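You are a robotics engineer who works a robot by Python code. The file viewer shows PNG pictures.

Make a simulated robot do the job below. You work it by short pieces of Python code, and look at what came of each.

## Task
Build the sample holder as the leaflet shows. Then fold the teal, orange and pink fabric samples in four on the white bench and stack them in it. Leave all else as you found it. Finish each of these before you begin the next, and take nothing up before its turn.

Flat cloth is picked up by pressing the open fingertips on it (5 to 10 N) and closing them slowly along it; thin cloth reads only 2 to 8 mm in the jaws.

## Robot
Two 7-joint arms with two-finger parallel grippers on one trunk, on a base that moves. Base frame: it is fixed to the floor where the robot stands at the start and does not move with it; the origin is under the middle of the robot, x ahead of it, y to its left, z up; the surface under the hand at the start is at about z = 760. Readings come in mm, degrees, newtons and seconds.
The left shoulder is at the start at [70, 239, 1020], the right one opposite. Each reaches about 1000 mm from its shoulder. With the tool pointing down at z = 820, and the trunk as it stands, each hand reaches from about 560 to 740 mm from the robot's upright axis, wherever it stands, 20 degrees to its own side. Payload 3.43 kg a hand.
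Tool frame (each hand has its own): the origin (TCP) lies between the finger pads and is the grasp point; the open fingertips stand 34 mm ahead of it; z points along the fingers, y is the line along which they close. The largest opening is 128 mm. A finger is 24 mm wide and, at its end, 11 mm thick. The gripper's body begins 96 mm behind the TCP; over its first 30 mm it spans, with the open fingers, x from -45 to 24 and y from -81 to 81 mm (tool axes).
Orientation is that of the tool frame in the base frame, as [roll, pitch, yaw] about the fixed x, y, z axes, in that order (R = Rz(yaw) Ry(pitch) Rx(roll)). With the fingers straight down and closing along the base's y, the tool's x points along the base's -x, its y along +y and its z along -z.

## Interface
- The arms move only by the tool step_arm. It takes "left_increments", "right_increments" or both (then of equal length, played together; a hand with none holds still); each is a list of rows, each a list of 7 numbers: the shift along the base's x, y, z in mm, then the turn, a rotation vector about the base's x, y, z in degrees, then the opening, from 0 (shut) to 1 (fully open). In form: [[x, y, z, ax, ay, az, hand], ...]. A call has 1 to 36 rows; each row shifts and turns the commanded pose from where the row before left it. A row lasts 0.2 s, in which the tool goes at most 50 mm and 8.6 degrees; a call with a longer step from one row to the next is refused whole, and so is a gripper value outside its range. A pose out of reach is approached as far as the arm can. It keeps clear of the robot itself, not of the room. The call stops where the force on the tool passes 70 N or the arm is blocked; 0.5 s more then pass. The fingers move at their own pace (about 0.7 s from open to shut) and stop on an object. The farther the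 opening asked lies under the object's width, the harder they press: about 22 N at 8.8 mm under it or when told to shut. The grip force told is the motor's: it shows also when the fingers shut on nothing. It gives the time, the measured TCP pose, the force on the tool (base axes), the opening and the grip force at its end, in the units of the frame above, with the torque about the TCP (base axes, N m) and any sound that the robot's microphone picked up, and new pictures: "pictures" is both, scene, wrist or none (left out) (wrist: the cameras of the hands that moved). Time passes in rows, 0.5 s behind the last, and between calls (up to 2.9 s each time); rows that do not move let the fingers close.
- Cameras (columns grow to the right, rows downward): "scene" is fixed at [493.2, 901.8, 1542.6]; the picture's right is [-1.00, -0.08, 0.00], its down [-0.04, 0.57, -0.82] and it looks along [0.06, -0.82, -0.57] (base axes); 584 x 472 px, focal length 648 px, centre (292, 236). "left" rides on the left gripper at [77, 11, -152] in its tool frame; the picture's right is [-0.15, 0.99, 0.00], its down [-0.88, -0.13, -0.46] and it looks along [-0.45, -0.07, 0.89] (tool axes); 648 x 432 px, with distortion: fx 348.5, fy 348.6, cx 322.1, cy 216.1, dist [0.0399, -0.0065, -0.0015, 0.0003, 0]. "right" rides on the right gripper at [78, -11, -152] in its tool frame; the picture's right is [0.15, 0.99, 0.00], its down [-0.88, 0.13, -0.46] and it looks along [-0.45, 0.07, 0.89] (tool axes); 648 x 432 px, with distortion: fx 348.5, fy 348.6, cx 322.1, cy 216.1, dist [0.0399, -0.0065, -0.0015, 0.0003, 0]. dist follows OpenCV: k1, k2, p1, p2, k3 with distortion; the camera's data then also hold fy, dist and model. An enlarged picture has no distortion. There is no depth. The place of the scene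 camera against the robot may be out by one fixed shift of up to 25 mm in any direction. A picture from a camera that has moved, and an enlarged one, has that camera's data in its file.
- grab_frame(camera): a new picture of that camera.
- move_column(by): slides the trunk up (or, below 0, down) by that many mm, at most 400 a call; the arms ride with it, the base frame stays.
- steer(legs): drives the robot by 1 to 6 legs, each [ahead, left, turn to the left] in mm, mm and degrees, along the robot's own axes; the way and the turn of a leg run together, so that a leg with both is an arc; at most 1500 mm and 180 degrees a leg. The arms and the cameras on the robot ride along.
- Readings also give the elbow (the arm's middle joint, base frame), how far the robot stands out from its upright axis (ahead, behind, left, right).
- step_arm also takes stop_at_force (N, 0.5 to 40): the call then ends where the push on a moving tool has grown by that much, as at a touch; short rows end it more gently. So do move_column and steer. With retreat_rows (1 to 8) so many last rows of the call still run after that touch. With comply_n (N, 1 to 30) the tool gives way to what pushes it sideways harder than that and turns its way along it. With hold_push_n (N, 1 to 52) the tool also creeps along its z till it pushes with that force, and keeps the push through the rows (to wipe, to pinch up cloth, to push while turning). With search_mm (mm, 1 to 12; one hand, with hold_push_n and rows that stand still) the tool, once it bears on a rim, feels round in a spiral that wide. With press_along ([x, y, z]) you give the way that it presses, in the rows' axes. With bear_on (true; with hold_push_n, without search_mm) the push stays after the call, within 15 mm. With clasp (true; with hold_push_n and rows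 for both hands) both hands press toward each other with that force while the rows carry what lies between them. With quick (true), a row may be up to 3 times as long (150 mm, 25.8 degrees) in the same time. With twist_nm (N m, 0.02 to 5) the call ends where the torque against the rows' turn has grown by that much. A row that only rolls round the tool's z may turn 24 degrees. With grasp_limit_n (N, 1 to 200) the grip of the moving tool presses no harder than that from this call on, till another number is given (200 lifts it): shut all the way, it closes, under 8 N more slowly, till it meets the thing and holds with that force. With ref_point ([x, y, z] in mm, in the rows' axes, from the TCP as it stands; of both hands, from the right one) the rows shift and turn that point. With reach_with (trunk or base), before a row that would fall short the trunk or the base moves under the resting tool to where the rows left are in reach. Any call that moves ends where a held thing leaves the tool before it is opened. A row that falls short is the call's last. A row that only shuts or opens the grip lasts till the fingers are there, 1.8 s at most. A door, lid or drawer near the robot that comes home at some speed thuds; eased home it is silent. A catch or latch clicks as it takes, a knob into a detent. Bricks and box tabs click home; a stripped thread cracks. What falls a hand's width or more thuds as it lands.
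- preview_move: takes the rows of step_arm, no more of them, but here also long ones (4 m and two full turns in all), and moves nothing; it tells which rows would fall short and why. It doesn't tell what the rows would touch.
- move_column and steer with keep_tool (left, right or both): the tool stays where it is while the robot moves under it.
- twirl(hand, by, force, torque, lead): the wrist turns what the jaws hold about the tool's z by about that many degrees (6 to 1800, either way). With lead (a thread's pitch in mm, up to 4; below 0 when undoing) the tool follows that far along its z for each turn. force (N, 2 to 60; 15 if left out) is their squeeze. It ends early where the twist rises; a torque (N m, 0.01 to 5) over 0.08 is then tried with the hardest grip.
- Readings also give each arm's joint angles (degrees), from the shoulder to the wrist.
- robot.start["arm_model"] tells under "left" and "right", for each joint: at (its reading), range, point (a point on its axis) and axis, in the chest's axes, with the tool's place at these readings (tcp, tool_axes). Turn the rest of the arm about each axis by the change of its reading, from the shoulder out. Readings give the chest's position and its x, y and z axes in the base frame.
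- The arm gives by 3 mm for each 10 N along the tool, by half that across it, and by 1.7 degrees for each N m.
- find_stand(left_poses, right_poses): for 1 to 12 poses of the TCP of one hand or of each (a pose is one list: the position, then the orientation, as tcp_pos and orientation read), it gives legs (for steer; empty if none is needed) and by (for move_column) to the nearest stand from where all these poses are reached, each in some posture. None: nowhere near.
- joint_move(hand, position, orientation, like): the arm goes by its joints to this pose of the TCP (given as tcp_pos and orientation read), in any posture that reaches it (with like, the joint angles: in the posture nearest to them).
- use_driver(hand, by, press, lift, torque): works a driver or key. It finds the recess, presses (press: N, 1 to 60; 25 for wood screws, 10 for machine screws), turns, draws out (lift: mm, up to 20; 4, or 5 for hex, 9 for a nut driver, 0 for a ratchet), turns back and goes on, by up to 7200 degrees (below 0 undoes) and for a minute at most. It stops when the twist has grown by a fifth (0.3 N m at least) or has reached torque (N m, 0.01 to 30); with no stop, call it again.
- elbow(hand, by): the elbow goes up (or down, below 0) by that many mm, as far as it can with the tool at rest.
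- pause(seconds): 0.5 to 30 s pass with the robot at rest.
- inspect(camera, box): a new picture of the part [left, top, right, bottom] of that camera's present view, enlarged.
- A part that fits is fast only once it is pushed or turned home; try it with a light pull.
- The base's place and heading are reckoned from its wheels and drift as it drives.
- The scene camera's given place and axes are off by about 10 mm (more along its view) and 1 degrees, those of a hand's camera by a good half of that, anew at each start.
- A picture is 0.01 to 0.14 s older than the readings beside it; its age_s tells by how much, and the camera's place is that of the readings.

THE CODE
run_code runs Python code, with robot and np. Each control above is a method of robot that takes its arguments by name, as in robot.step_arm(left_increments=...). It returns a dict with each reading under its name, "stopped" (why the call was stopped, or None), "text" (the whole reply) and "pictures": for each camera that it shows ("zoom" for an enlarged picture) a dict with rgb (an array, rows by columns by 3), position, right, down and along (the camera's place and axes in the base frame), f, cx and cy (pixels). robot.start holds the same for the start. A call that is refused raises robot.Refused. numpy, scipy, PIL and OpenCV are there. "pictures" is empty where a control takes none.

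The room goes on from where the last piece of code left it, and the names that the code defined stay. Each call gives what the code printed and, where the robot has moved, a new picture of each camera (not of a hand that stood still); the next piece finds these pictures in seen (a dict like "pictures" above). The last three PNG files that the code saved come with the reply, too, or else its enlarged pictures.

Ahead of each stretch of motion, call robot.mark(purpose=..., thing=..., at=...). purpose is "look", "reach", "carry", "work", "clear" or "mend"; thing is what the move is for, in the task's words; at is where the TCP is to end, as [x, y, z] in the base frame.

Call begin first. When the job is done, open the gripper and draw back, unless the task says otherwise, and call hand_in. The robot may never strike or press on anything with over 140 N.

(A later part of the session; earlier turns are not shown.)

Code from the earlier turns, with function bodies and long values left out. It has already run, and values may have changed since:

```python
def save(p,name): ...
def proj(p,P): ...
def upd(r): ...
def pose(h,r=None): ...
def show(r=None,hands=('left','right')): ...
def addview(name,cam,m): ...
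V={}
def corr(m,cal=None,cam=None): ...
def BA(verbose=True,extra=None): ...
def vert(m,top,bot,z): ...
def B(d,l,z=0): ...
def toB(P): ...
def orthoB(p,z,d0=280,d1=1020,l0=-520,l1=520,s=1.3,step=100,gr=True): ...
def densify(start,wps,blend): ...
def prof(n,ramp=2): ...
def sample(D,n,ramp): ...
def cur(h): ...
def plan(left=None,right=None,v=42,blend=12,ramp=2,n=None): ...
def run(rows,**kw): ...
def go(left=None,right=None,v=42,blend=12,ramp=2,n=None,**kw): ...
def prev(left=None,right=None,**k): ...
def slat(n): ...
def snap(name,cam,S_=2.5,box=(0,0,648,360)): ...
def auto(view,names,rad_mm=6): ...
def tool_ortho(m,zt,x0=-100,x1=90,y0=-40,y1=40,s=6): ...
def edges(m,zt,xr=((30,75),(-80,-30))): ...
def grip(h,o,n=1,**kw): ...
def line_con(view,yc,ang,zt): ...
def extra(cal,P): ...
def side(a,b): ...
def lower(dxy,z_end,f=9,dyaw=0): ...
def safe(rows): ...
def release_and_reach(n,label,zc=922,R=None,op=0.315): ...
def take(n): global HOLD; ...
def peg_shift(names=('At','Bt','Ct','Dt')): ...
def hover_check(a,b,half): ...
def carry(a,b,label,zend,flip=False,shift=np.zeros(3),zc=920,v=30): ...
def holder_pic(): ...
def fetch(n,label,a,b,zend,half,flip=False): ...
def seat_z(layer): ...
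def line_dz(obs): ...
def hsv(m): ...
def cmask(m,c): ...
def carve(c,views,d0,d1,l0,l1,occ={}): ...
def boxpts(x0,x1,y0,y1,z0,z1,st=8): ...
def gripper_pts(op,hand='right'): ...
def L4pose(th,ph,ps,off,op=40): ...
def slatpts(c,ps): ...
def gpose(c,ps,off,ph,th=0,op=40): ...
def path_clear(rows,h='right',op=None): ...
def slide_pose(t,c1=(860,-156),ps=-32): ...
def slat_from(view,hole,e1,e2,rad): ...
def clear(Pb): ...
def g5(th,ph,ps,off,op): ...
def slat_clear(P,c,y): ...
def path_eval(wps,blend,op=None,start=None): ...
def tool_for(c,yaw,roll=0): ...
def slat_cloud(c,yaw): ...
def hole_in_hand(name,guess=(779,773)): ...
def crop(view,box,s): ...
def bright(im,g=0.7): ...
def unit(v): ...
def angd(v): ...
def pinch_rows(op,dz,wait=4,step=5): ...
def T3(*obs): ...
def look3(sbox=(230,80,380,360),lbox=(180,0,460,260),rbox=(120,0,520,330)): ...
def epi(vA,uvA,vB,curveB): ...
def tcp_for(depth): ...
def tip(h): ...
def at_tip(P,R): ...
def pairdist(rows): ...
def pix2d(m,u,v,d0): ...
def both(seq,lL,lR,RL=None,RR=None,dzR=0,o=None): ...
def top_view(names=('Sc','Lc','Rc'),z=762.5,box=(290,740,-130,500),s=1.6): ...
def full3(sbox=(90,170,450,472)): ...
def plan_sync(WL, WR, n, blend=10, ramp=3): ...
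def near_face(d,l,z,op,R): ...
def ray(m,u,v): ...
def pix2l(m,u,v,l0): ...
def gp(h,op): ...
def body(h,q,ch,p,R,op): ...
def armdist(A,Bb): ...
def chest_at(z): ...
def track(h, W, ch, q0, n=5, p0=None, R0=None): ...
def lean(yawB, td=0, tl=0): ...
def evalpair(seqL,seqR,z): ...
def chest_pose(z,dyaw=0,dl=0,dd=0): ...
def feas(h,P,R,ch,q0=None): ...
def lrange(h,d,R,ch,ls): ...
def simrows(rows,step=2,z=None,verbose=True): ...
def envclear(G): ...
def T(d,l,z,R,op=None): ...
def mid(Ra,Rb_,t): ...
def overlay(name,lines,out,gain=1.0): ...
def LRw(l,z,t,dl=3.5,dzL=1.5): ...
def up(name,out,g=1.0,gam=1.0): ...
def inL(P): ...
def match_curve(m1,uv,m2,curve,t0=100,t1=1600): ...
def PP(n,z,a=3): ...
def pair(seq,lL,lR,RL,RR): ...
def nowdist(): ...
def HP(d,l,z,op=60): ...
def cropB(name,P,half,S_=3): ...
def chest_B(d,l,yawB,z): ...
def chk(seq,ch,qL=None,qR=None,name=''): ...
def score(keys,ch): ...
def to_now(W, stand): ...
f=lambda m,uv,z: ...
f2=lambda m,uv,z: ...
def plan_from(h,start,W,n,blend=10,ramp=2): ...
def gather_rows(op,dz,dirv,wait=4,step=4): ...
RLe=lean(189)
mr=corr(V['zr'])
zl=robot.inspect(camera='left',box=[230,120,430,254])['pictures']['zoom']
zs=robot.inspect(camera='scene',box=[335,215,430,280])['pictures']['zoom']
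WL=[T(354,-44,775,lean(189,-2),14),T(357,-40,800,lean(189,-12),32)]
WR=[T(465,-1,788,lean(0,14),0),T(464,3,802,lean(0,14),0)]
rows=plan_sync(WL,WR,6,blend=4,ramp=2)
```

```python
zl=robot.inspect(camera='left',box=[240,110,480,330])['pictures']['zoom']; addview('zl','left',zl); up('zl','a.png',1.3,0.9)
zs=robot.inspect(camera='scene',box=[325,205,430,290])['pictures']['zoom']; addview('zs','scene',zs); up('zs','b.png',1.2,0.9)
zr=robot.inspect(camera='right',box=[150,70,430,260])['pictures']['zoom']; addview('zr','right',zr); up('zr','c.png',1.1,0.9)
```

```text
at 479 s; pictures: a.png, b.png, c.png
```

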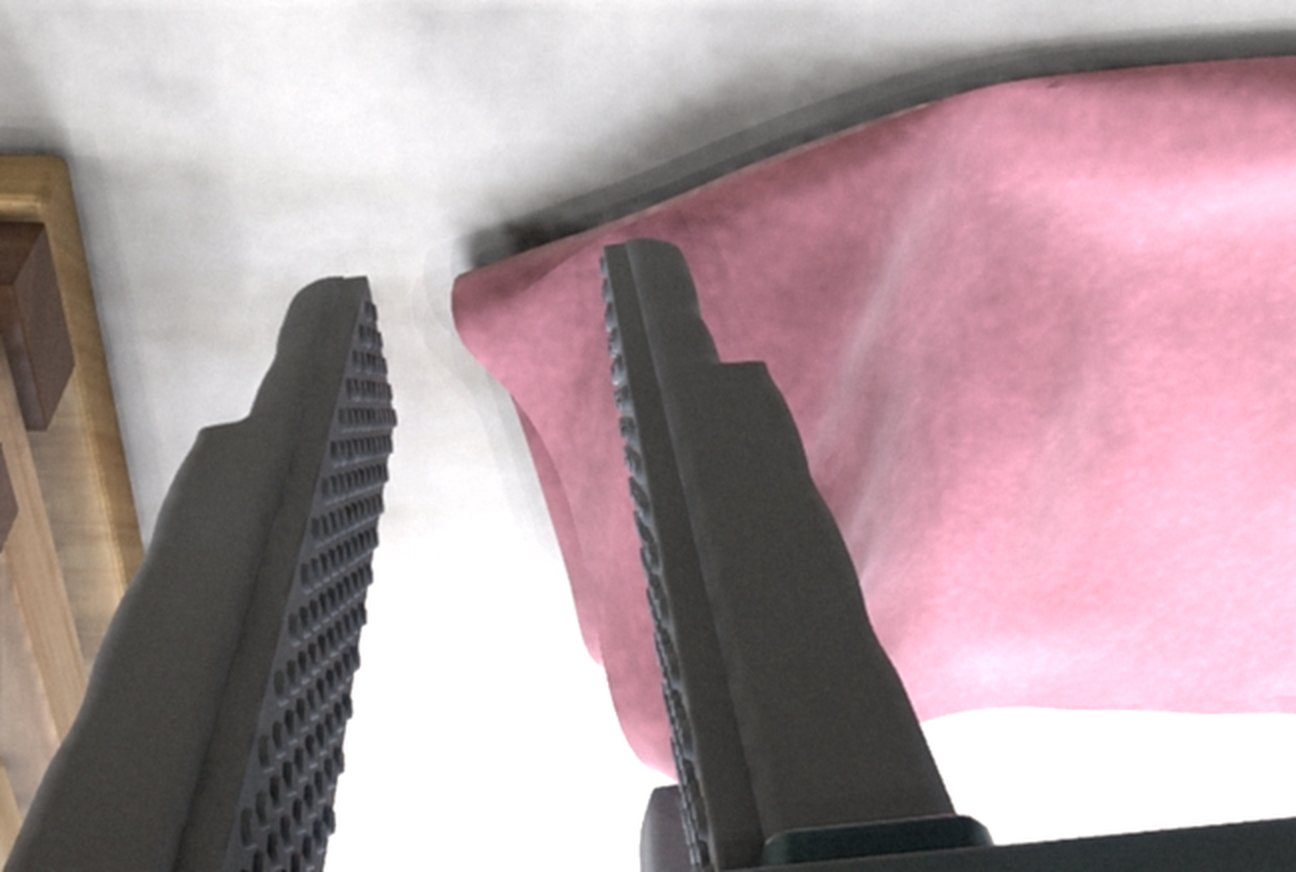

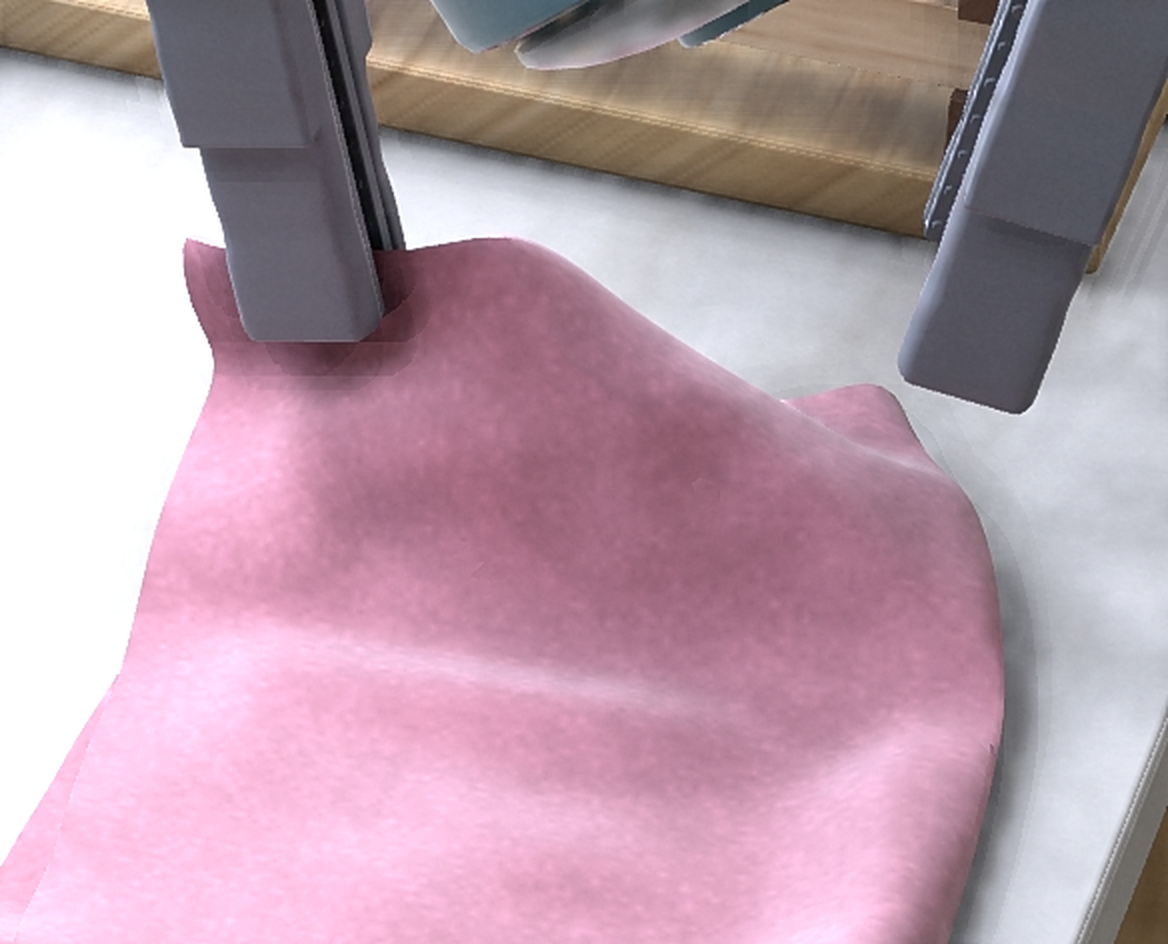

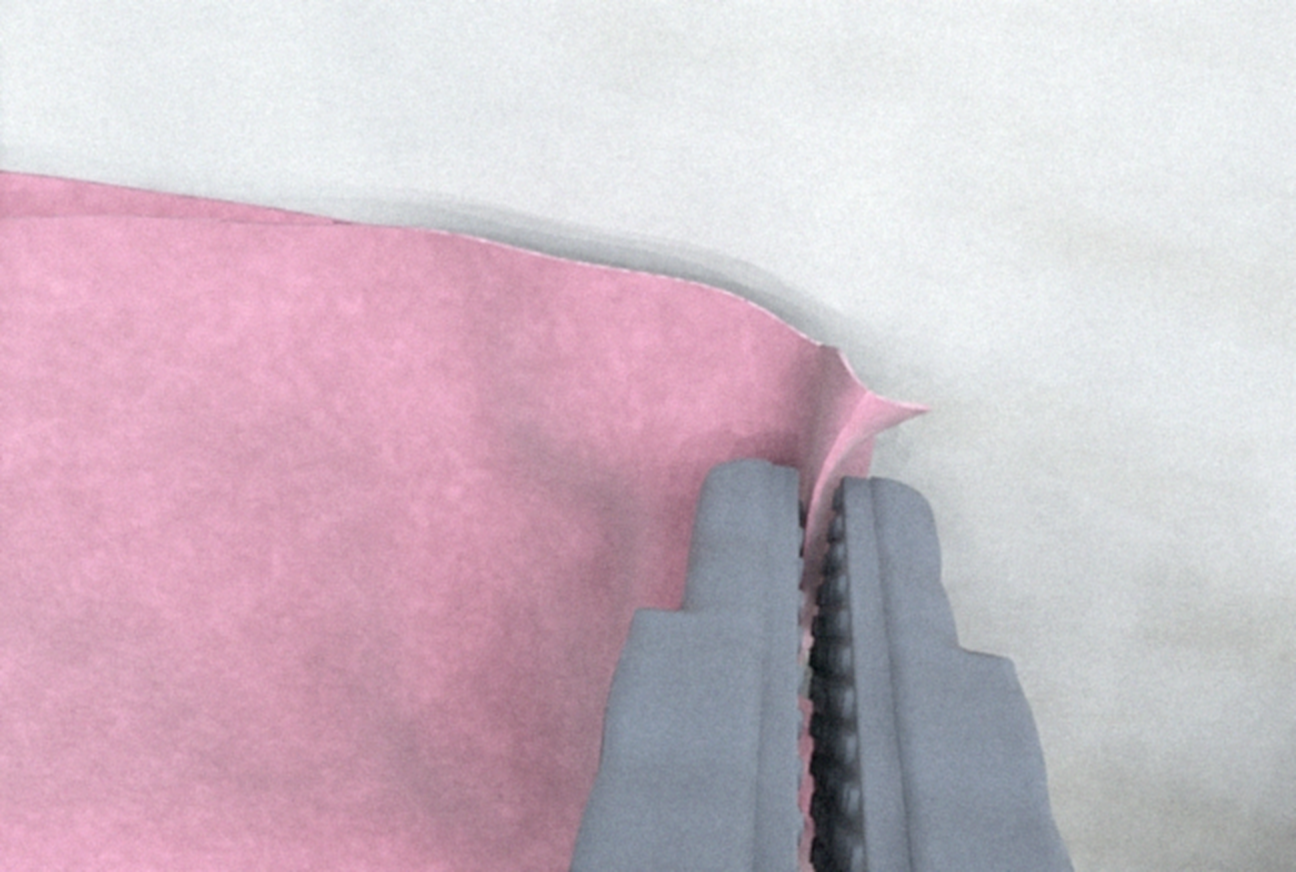

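```python
ml=corr(V['zl']); ms=corr(V['zs']); mr=corr(V['zr'])
print('old corner in right cam',proj(mr,B(474,-13,762))*2,' in left cam',proj(ml,B(474,-13,762))*2)
for uv in ((512,398),(550,520),(580,625),(597,661)): print('bottom edge if on bench',uv,f2(ml,uv,762))
for uv in ((872,440),(868,478)): print('right cam if on bench',f2(mr,uv,762))
for uv in ((0,172),(200,200),(340,221)): print('bottom far edge',f2(mr,uv,762))
cS=np.array([[405,250],[510,237],[560,258],[650,325],[785,400],[820,390],[870,384],[895,395],[915,440]])/2
for uv in ((455,282),(455,320),(475,358),(510,395),(545,450),(575,530),(595,620),(605,670),(630,745),(660,772)): print('top edge',uv,match_curve(ml,np.array(uv)/2,ms,cS,150,330))
for uv in ((455,280),(600,225),(800,145),(1000,83),(1290,58)): print('crease',f2(ml,uv,767))
```

```text
old corner in right cam [945.  337.6]  in left cam [611.5 677.8]
bottom edge if on bench (512, 398) [397.  -36.9 762. ]
bottom edge if on bench (550, 520) [427.4 -28.5 762. ]
bottom edge if on bench (580, 625) [457.4 -20.9 762. ]
bottom edge if on bench (597, 661) [468.6 -16.5 762. ]
right cam if on bench [456.1  -6.  762. ]
right cam if on bench [449.5  -6.5 762. ]
bottom far edge [478.2 112.9 762. ]
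bottom far edge [478.4  87.2 762. ]
bottom far edge [478.3  69.  762. ]
top edge (455, 282) (array([367.5, -47.1, 768.7]), np.float64(0.3))
top edge (455, 320) (array([371.6, -46.9, 773.9]), np.float64(0.5))
top edge (475, 358) (array([378.8, -43.5, 774.7]), np.float64(0.4))
top edge (510, 395) (array([387. , -37.4, 774. ]), np.float64(0.1))
top edge (545, 450) (array([393.6, -31.2, 780.7]), np.float64(0.4))
top edge (575, 530) (array([403.9, -25.7, 789.6]), np.float64(0.8))
top edge (595, 620) (array([416.7, -21.8, 798.5]), np.float64(0.5))
top edge (605, 670) (array([423. , -20. , 804.3]), np.float64(0.7))
top edge (630, 745) (array([433.7, -15.2, 811.7]), np.float64(0.2))
top edge (660, 772) (array([437.9,  -9.8, 814. ]), np.float64(0.5))
crease [368.2 -47.2 767. ]
crease [356.9 -23.5 767. ]
crease [341.6   6.7 767. ]
crease [330.5  35.3 767. ]
crease [325.3  77.4 767. ]
at 479 s; pictures: none, as the robot has not moved
```

```python
for yw,tdl,tdr in ((198,-3,24),(198,-3,30),(203,-4,30),(193,-2,24)):
    RLe=lean(yw,tdl); n_=np.array([np.sin(np.radians(yw)),-np.cos(np.radians(yw))]); c=np.array([385.5,-39.0])+6*n_
    WL=[T(c[0]-3,c[1]-1,792,lean(yw-2,tdl-4),26),T(c[0],c[1],777,RLe,25),T(c[0],c[1],768,RLe,25)]
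    WR=[T(466,2,802,lean(0,tdr-3),0),T(466,1,802,lean(0,tdr),0),T(466,1,802,lean(0,tdr),0)]
    rows=plan_sync(WL,WR,8,blend=3,ramp=2); print(yw,tdl,tdr,c); simrows(rows,1)
```

```text
198 -3 24 [383.6 -33.3]
rows 8 armdist [np.float64(51.0), 5, array([88., 93., 79., 51.])] ik err {'left': np.float64(0.0), 'right': np.float64(0.0)} env {'left': 39, 'right': 68} q end {'left': [48, 1, -105, 90, 44, -79, 106], 'right': [52, 25, -89, 82, -99, 79, 68]}
198 -3 30 [383.6 -33.3]
rows 8 armdist [np.float64(65.0), 5, array([ 99., 112.,  90.,  65.])] ik err {'left': np.float64(0.0), 'right': np.float64(0.0)} env {'left': 39, 'right': 62} q end {'left': [48, 1, -105, 90, 44, -79, 106], 'right': [52, 22, -87, 75, -94, 82, 62]}
203 -4 30 [383.2 -33.5]
rows 8 armdist [np.float64(65.0), 5, array([104., 116.,  95.,  65.])] ik err {'left': np.float64(0.0), 'right': np.float64(0.0)} env {'left': 39, 'right': 62} q end {'left': [47, 1, -104, 91, 42, -80, 111], 'right': [52, 22, -87, 75, -94, 82, 62]}
193 -2 24 [384.2 -33.2]
rows 8 armdist [np.float64(50.0), 5, array([83., 89., 74., 50.])] ik err {'left': np.float64(0.0), 'right': np.float64(0.0)} env {'left': 39, 'right': 68} q end {'left': [49, 0, -106, 90, 46, -77, 101], 'right': [52, 25, -89, 82, -99, 79, 68]}
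at 479 s; pictures: none, as the robot has not moved
```

```python
yw,tdl,tdr=200,-3,22
RLe=lean(yw,tdl); n_=np.array([np.sin(np.radians(yw)),-np.cos(np.radians(yw))]); c=np.array([385.5,-39.0])+5.5*n_
WL=[T(c[0]-3,c[1]-1,793,lean(yw-2,tdl-4),28),T(c[0],c[1],778,RLe,27),T(c[0],c[1],769,RLe,27)]
WR=[T(465,2,802,lean(0,tdr-2),0),T(465,2,802,lean(0,tdr),0),T(465,2,802,lean(0,tdr),0)]
rows=plan_sync(WL,WR,8,blend=3,ramp=2); simrows(rows,1)
robot.mark(purpose='mend',thing='pink fabric sample',at=WL[-1][0].tolist())
run(rows); show(); print(toB(tip('left')),toB(tip('right')),nowdist())
zl=robot.inspect(camera='left',box=[230,120,430,320])['pictures']['zoom']; addview('zl','left',zl); up('zl','a.png',1.3,0.9)
zs=robot.inspect(camera='scene',box=[335,205,430,282])['pictures']['zoom']; addview('zs','scene',zs); up('zs','b.png',1.2,0.9)
```

```text
rows 8 armdist [np.float64(44.0), 6, array([82., 83., 72., 44.])] ik err {'left': np.float64(0.0), 'right': np.float64(0.0)} env {'left': 39, 'right': 70} q end {'left': [48, 1, -105, 90, 44, -79, 108], 'right': [52, 25, -89, 84, -102, 78, 71]}
t 481.4 stopped None chest z 1417.0
  left [348.8, -159.2, 802.8] [-179.0, 3.1, -179.3] F [-0.1, 1.1, 0.5] T [-0.24, -0.07, 0.0] open 28.1 grip 0.0 q [48.1, 0.8, -104.9, 91.3, 43.3, -79.3, 109.0] el [409.0, 165.0, 1125.0]
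  right [450.6, -157.5, 833.6] [-179.8, 21.6, -19.6] F [-6.8, -0.1, -2.2] T [-0.02, -0.96, -0.21] open 3.7 grip 21.7 q [52.4, 25.4, -89.5, 85.3, -102.2, 78.2, 71.9] el [336.9, -439.0, 1173.0]
[383.9 -33.6 768.9] [464.8   2.1 802. ] [83. 85. 71. 44.]
at 482 s; pictures: scene, right, left, a.png, b.png
```

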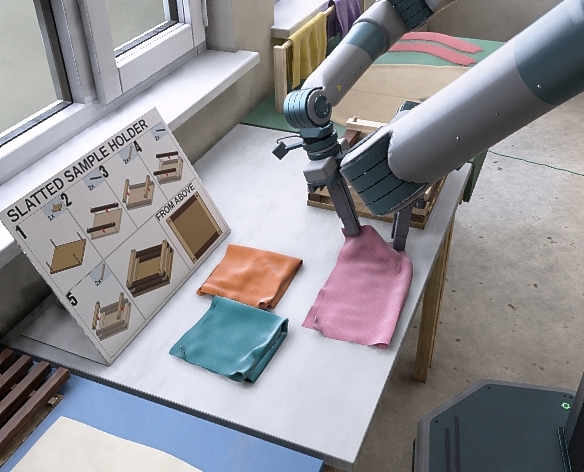

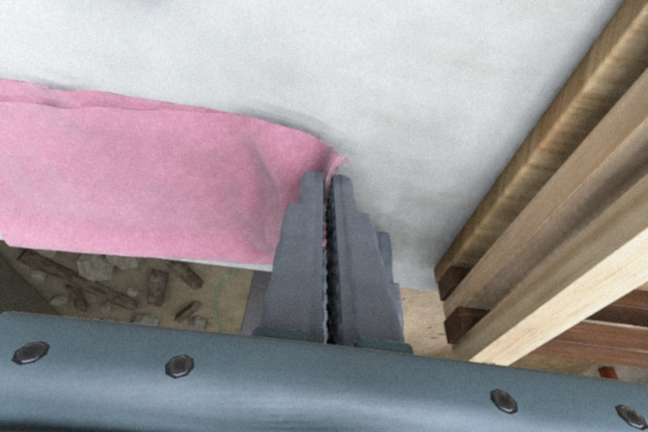

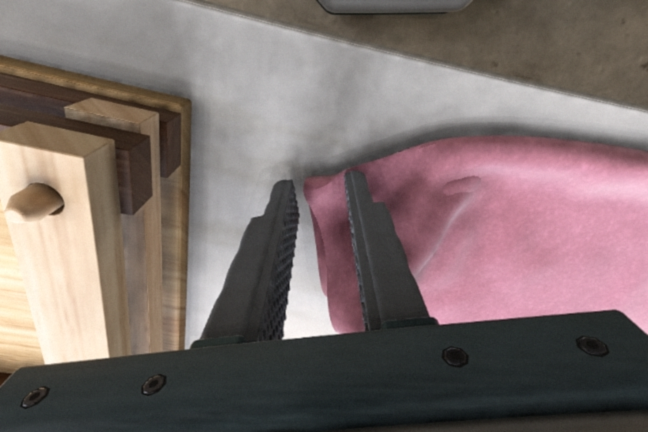

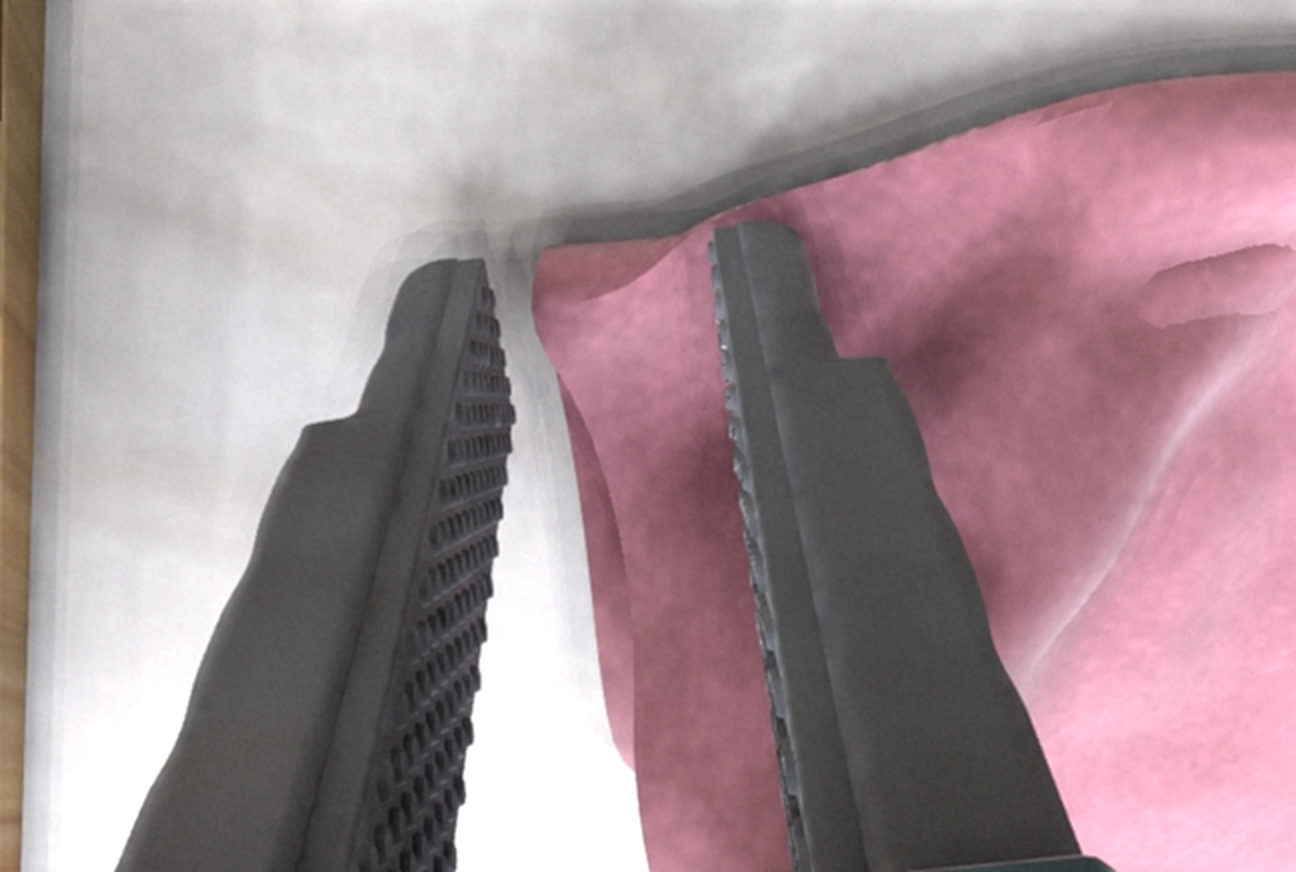

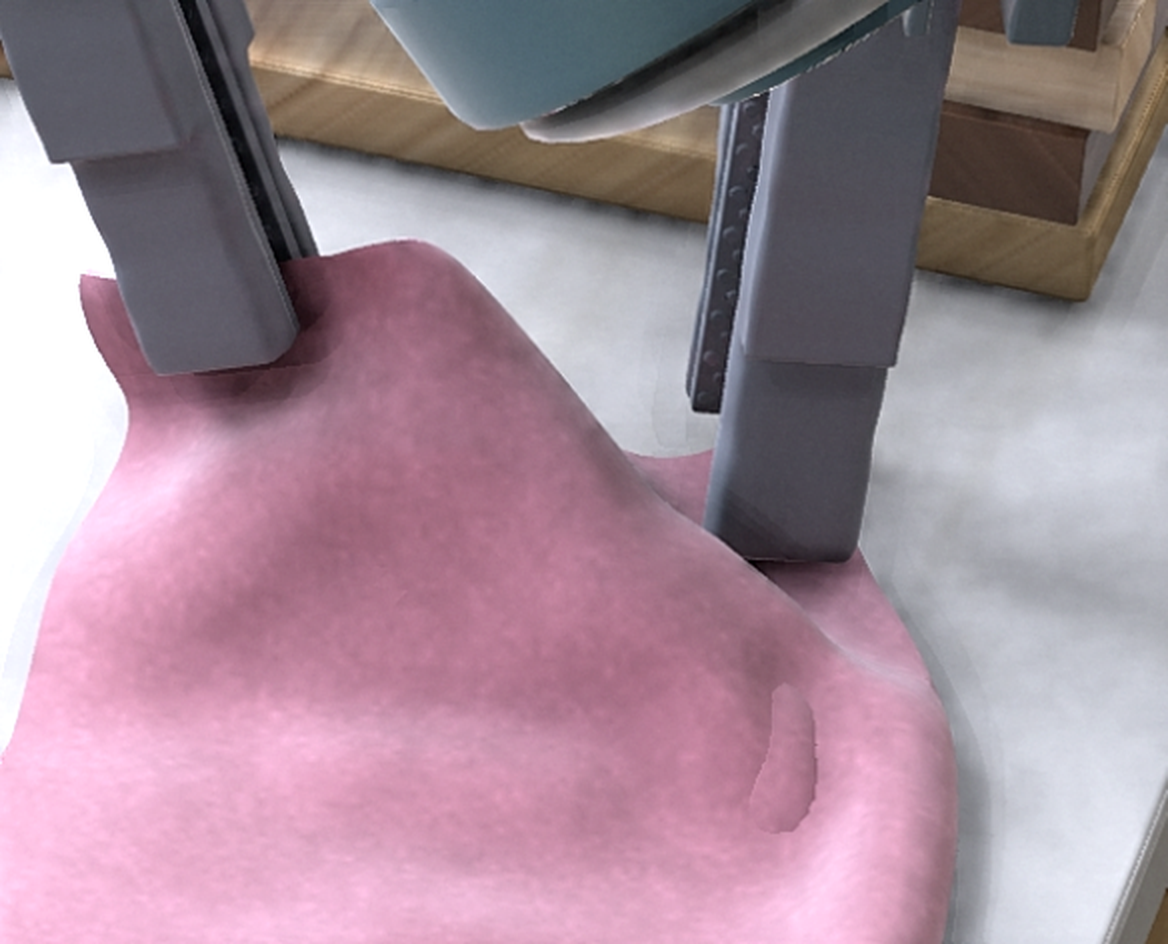

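```python
sh=B(np.cos(np.radians(22)),np.sin(np.radians(22)),0)*5
pr=pinch_rows(27,3,wait=4,step=4); pr[0,:2]=sh[:2]
robot.mark(purpose='mend',thing='pink fabric sample',at=(pose('left')[0]+sh-[0,0,5]).tolist())
r=run({'left':pr},hold_push_n=6); show(); print(toB(tip('left')))
zl=robot.inspect(camera='left',box=[230,120,430,254])['pictures']['zoom']; addview('zl','left',zl); up('zl','a.png',1.3,0.9)
zs=robot.inspect(camera='scene',box=[335,205,430,282])['pictures']['zoom']; addview('zs','scene',zs); up('zs','b.png',1.2,0.9)
```

```text
t 489.9 stopped None chest z 1417.0
  left [354.8, -159.2, 795.1] [-178.9, 2.9, -179.1] F [0.6, 2.8, 5.4] T [-0.17, 0.09, -0.04] open 2.5 grip 7.4 q [47.5, 0.9, -104.3, 89.4, 43.2, -78.3, 107.5] el [406.0, 166.0, 1121.0]
  right [450.6, -157.3, 833.5] [-179.8, 21.6, -19.5] F [-6.7, -0.5, -3.3] T [0.04, -0.89, -0.22] open 3.7 grip 22.3 q [52.4, 25.4, -89.5, 85.2, -102.2, 78.2, 71.9] el [337.0, -438.0, 1173.0]
[389.4 -31.6 761.1]
at 490 s; pictures: scene, left, a.png, b.png
```

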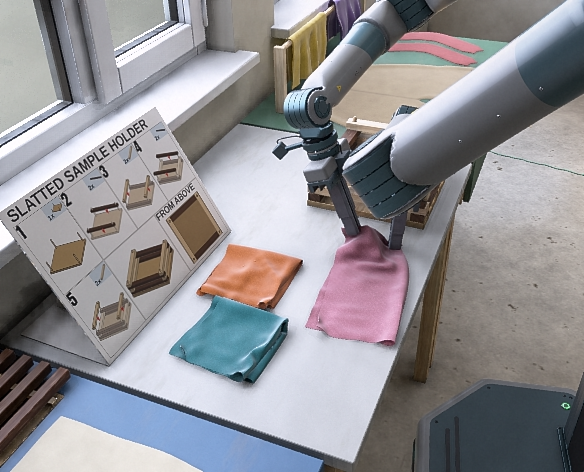

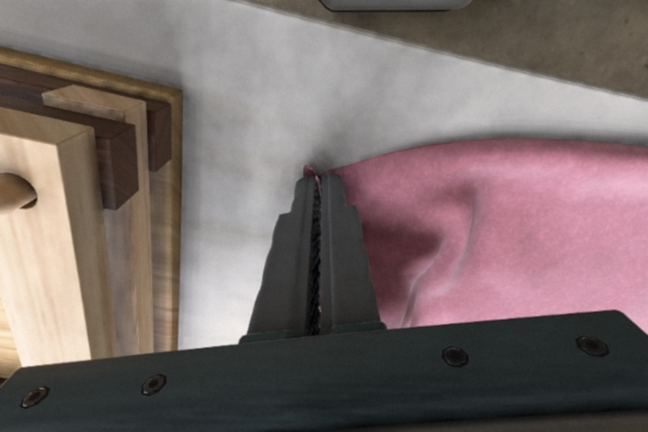

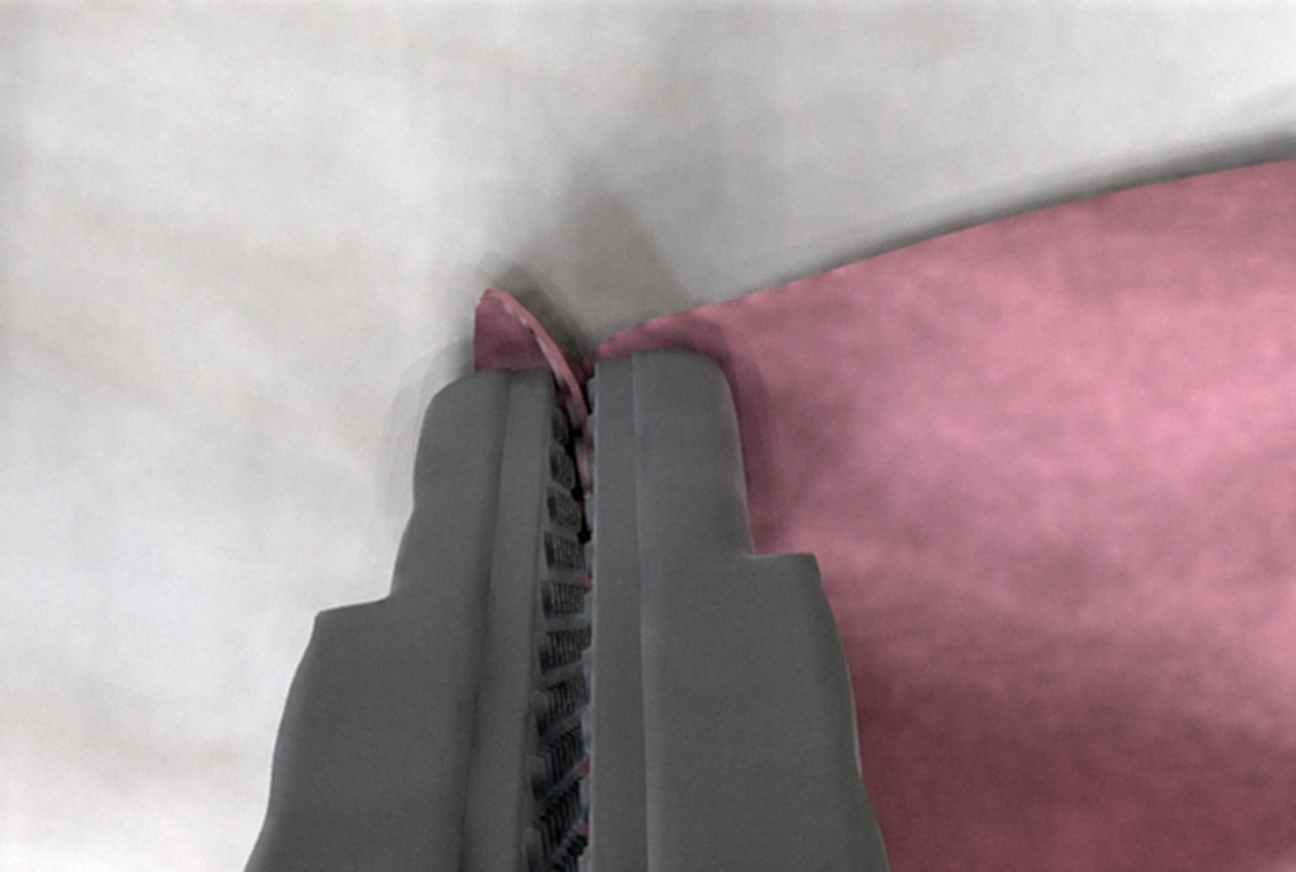

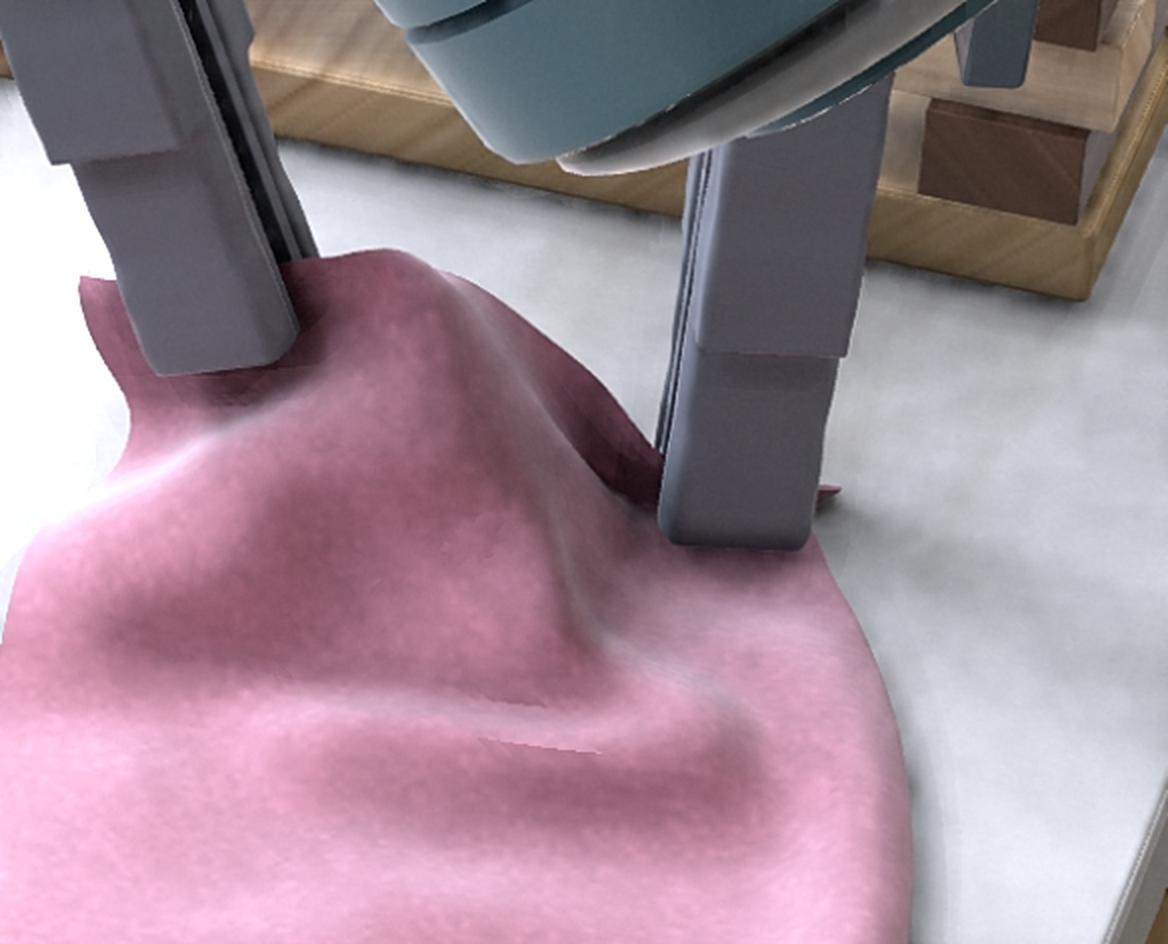

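```python
zs=robot.inspect(camera='scene',box=[270,215,430,360])['pictures']['zoom']; addview('zs','scene',zs); up('zs','a.png',1.0,1.0)
snap('Rc','right',2.5,(0,0,400,350)); save(V['Rc'],'b.png')
snap('Lc','left',2.5,(300,0,648,350)); save(V['Lc'],'c.png')
```

```text
at 490 s; pictures: a.png, b.png, c.png
```

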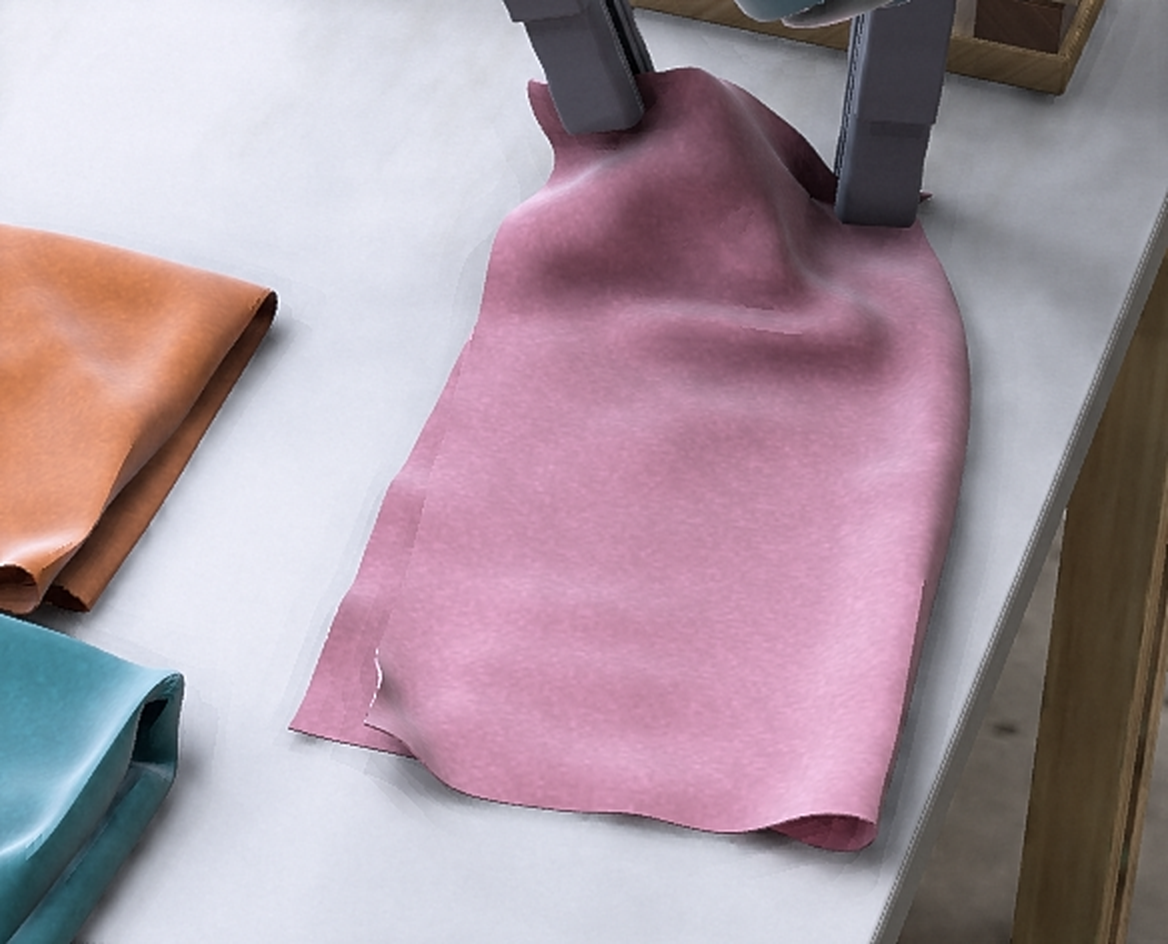

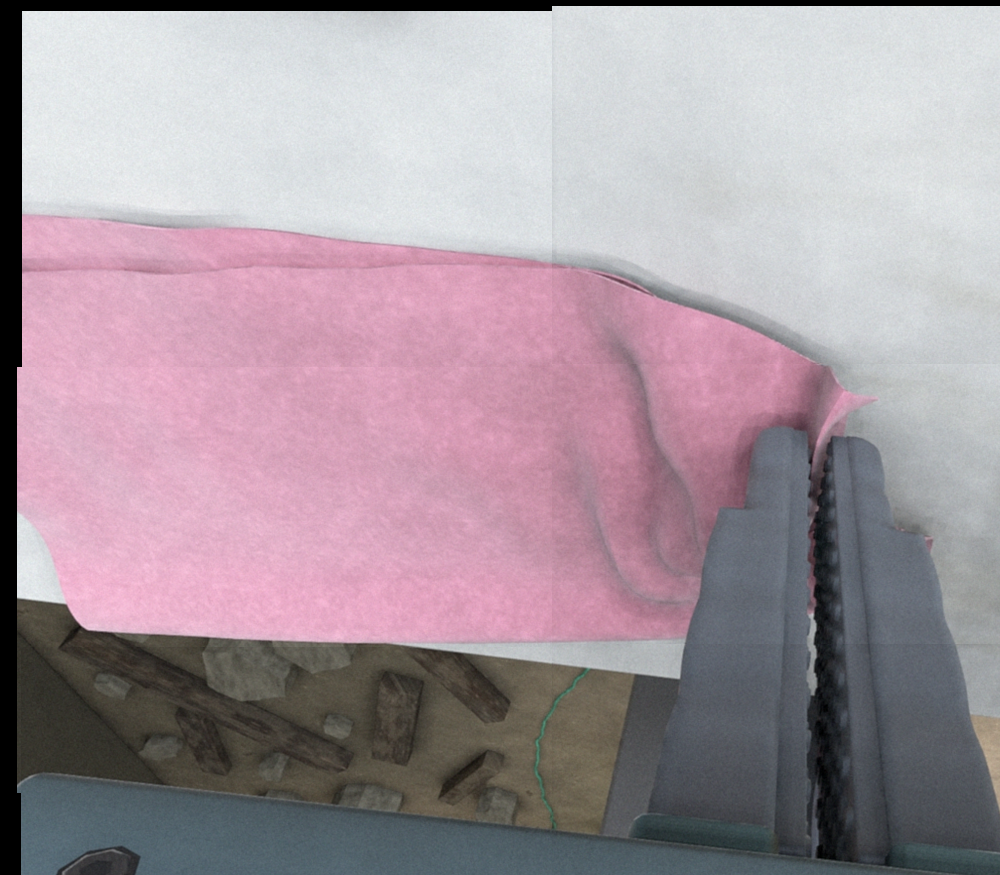

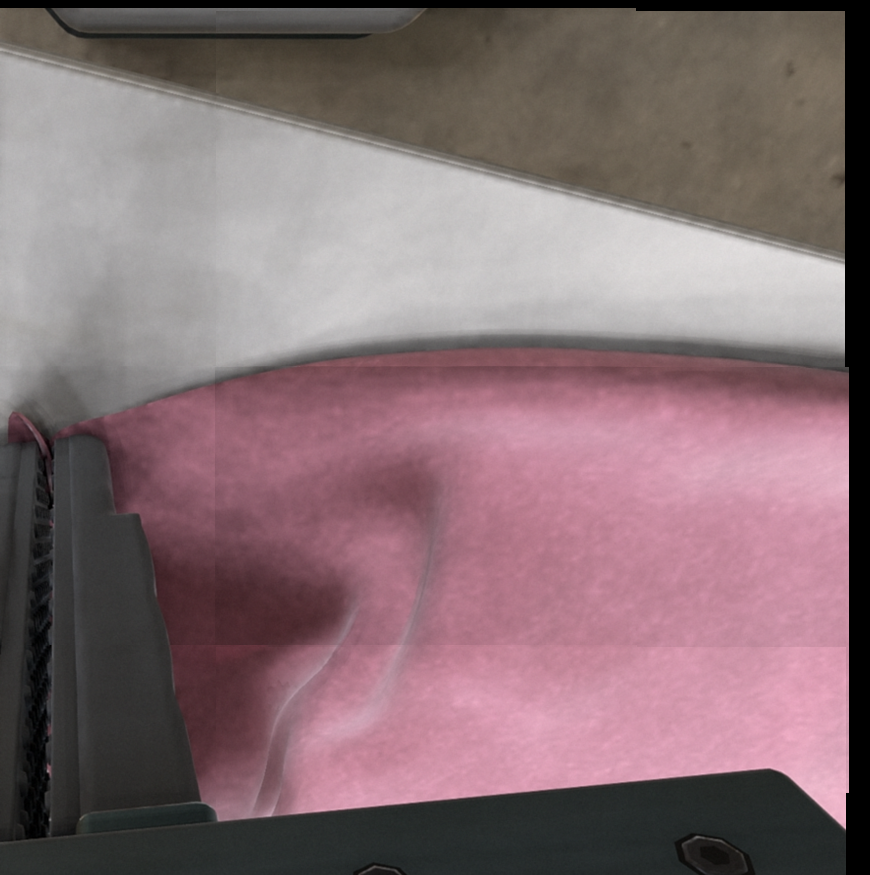

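```python
ms=corr(V['zs']); mr=corr(V['Rc']); ml=corr(V['Lc'])
off=np.array([0.5,4.3,0])
for nm,uv,z in (('bottom FL',(289,729),762),('top FL',(364,724),772),('top left edge',(470,796),764),('top left edge',(720,832),764),('crease L',(868,846),764),('crease',(925,620),767),('crease',(962,470),767),('crease',(968,350),767),('far',(392,490),763),('far',(470,340),763)): print(nm,np.round(f2(ms,uv,z)+off))
for uv in ((25,216),(300,232),(580,268)): print('far edge R',f(mr,uv,762))
for uv in ((90,630),(400,642),(680,638)): print('crease R',f(mr,uv,772))
for uv in ((845,372),(560,349),(300,367),(100,420)): print('crease L',f(ml,uv,767))
```

```text
bottom FL [469. 259. 762.]
top FL [447. 260. 772.]
top left edge [414. 267. 764.]
top left edge [350. 255. 764.]
crease L [313. 246. 764.]
crease [321. 159. 767.]
crease [328.  92. 767.]
crease [341.  37. 767.]
far [479. 157. 763.]
far [482.  83. 763.]
far edge R [473.6 193.2 762. ]
far edge R [480.7 128.  762. ]
far edge R [482.7  62.9 762. ]
crease R [305.4 250.2 772. ]
crease R [324.2 134.1 772. ]
crease R [349.7  34.  772. ]
crease L [324.9 122.5 767. ]
crease L [333.4  62.9 767. ]
crease L [348.9  12.3 767. ]
crease L [369.7 -25.5 767. ]
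at 490 s; pictures: none, as the robot has not moved
```

```python
WL=[T(374,-30,790,lean(195,-8)),T(348,8,846,lean(188,-12)),T(337,100,874,lean(184,-12,4)),T(331,182,832,lean(184,-12,14)),T(329,220,790,lean(184,-12,20)),T(329,227,779,lean(184,-12,20))]
WR=[T(466,4,816,lean(0,20)),T(462,32,854,lean(2,15)),T(453,104,868,lean(4,12)),T(448,182,828,lean(4,12)),T(446,217,790,lean(4,12)),T(446,224,780,lean(4,12))]
rows=plan_sync(WL,WR,24,blend=8,ramp=3)
simrows(rows,1); print(pairdist(rows))
if safe(rows):
    robot.mark(purpose='work',thing='pink fabric sample',at=WL[-1][0].tolist())
    run(rows); show(); print(toB(tip('left')),toB(tip('right')),nowdist())
```

```text
rows 24 armdist [np.float64(41.0), 0, array([83., 78., 73., 41.])] ik err {'left': np.float64(0.0), 'right': np.float64(0.0)} env {'left': 37, 'right': 72} q end {'left': [54, 46, -117, 115, 26, -39, 92], 'right': [52, -4, -92, 62, -112, 75, 76]}
[ 93.  95.  99. 103. 107. 111. 115. 116. 116. 116. 116. 116. 116. 116. 117. 117. 117. 117. 117. 117. 117. 117. 117. 117.]
t 495.2 stopped None chest z 1416.8
  left [384.4, 118.6, 808.2] [-158.8, 9.5, 168.1] F [4.0, -1.3, -0.3] T [-0.06, 0.15, -0.1] open 1.9 grip 5.8 q [53.8, 46.4, -117.1, 115.5, 25.0, -38.7, 92.4] el [382.0, 486.9, 1218.0]
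  right [502.3, 60.8, 813.1] [-179.3, 12.6, -15.4] F [-8.7, 0.9, -2.8] T [0.01, -0.82, -0.15] open 3.6 grip 22.0 q [53.0, -3.3, -92.8, 62.1, -110.7, 75.2, 76.2] el [384.0, -231.0, 1159.0]
[329.6 228.6 776.9] [445.8 224.9 779.9] [153. 137. 136.  77.]
at 495 s; pictures: scene, right, left
```

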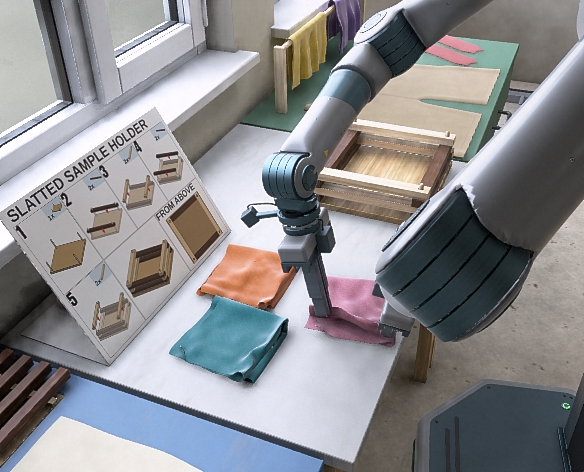

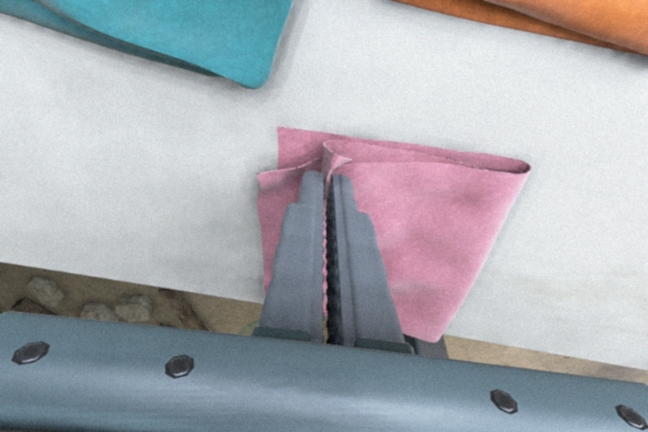

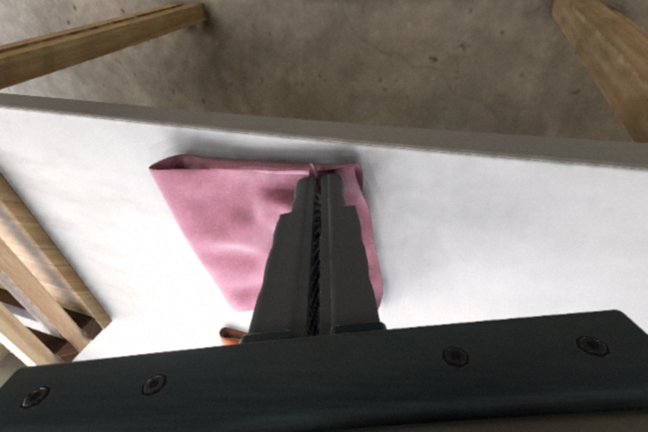

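```python
zs=robot.inspect(camera='scene',box=[275,255,415,368])['pictures']['zoom']; addview('zs','scene',zs); up('zs','a.png',1.0,1.0)
snap('Rc','right',2.5,(150,60,648,350)); save(V['Rc'],'b.png')
snap('Lc','left',2.5,(0,60,500,350)); save(V['Lc'],'c.png')
```

```text
at 495 s; pictures: a.png, b.png, c.png
```

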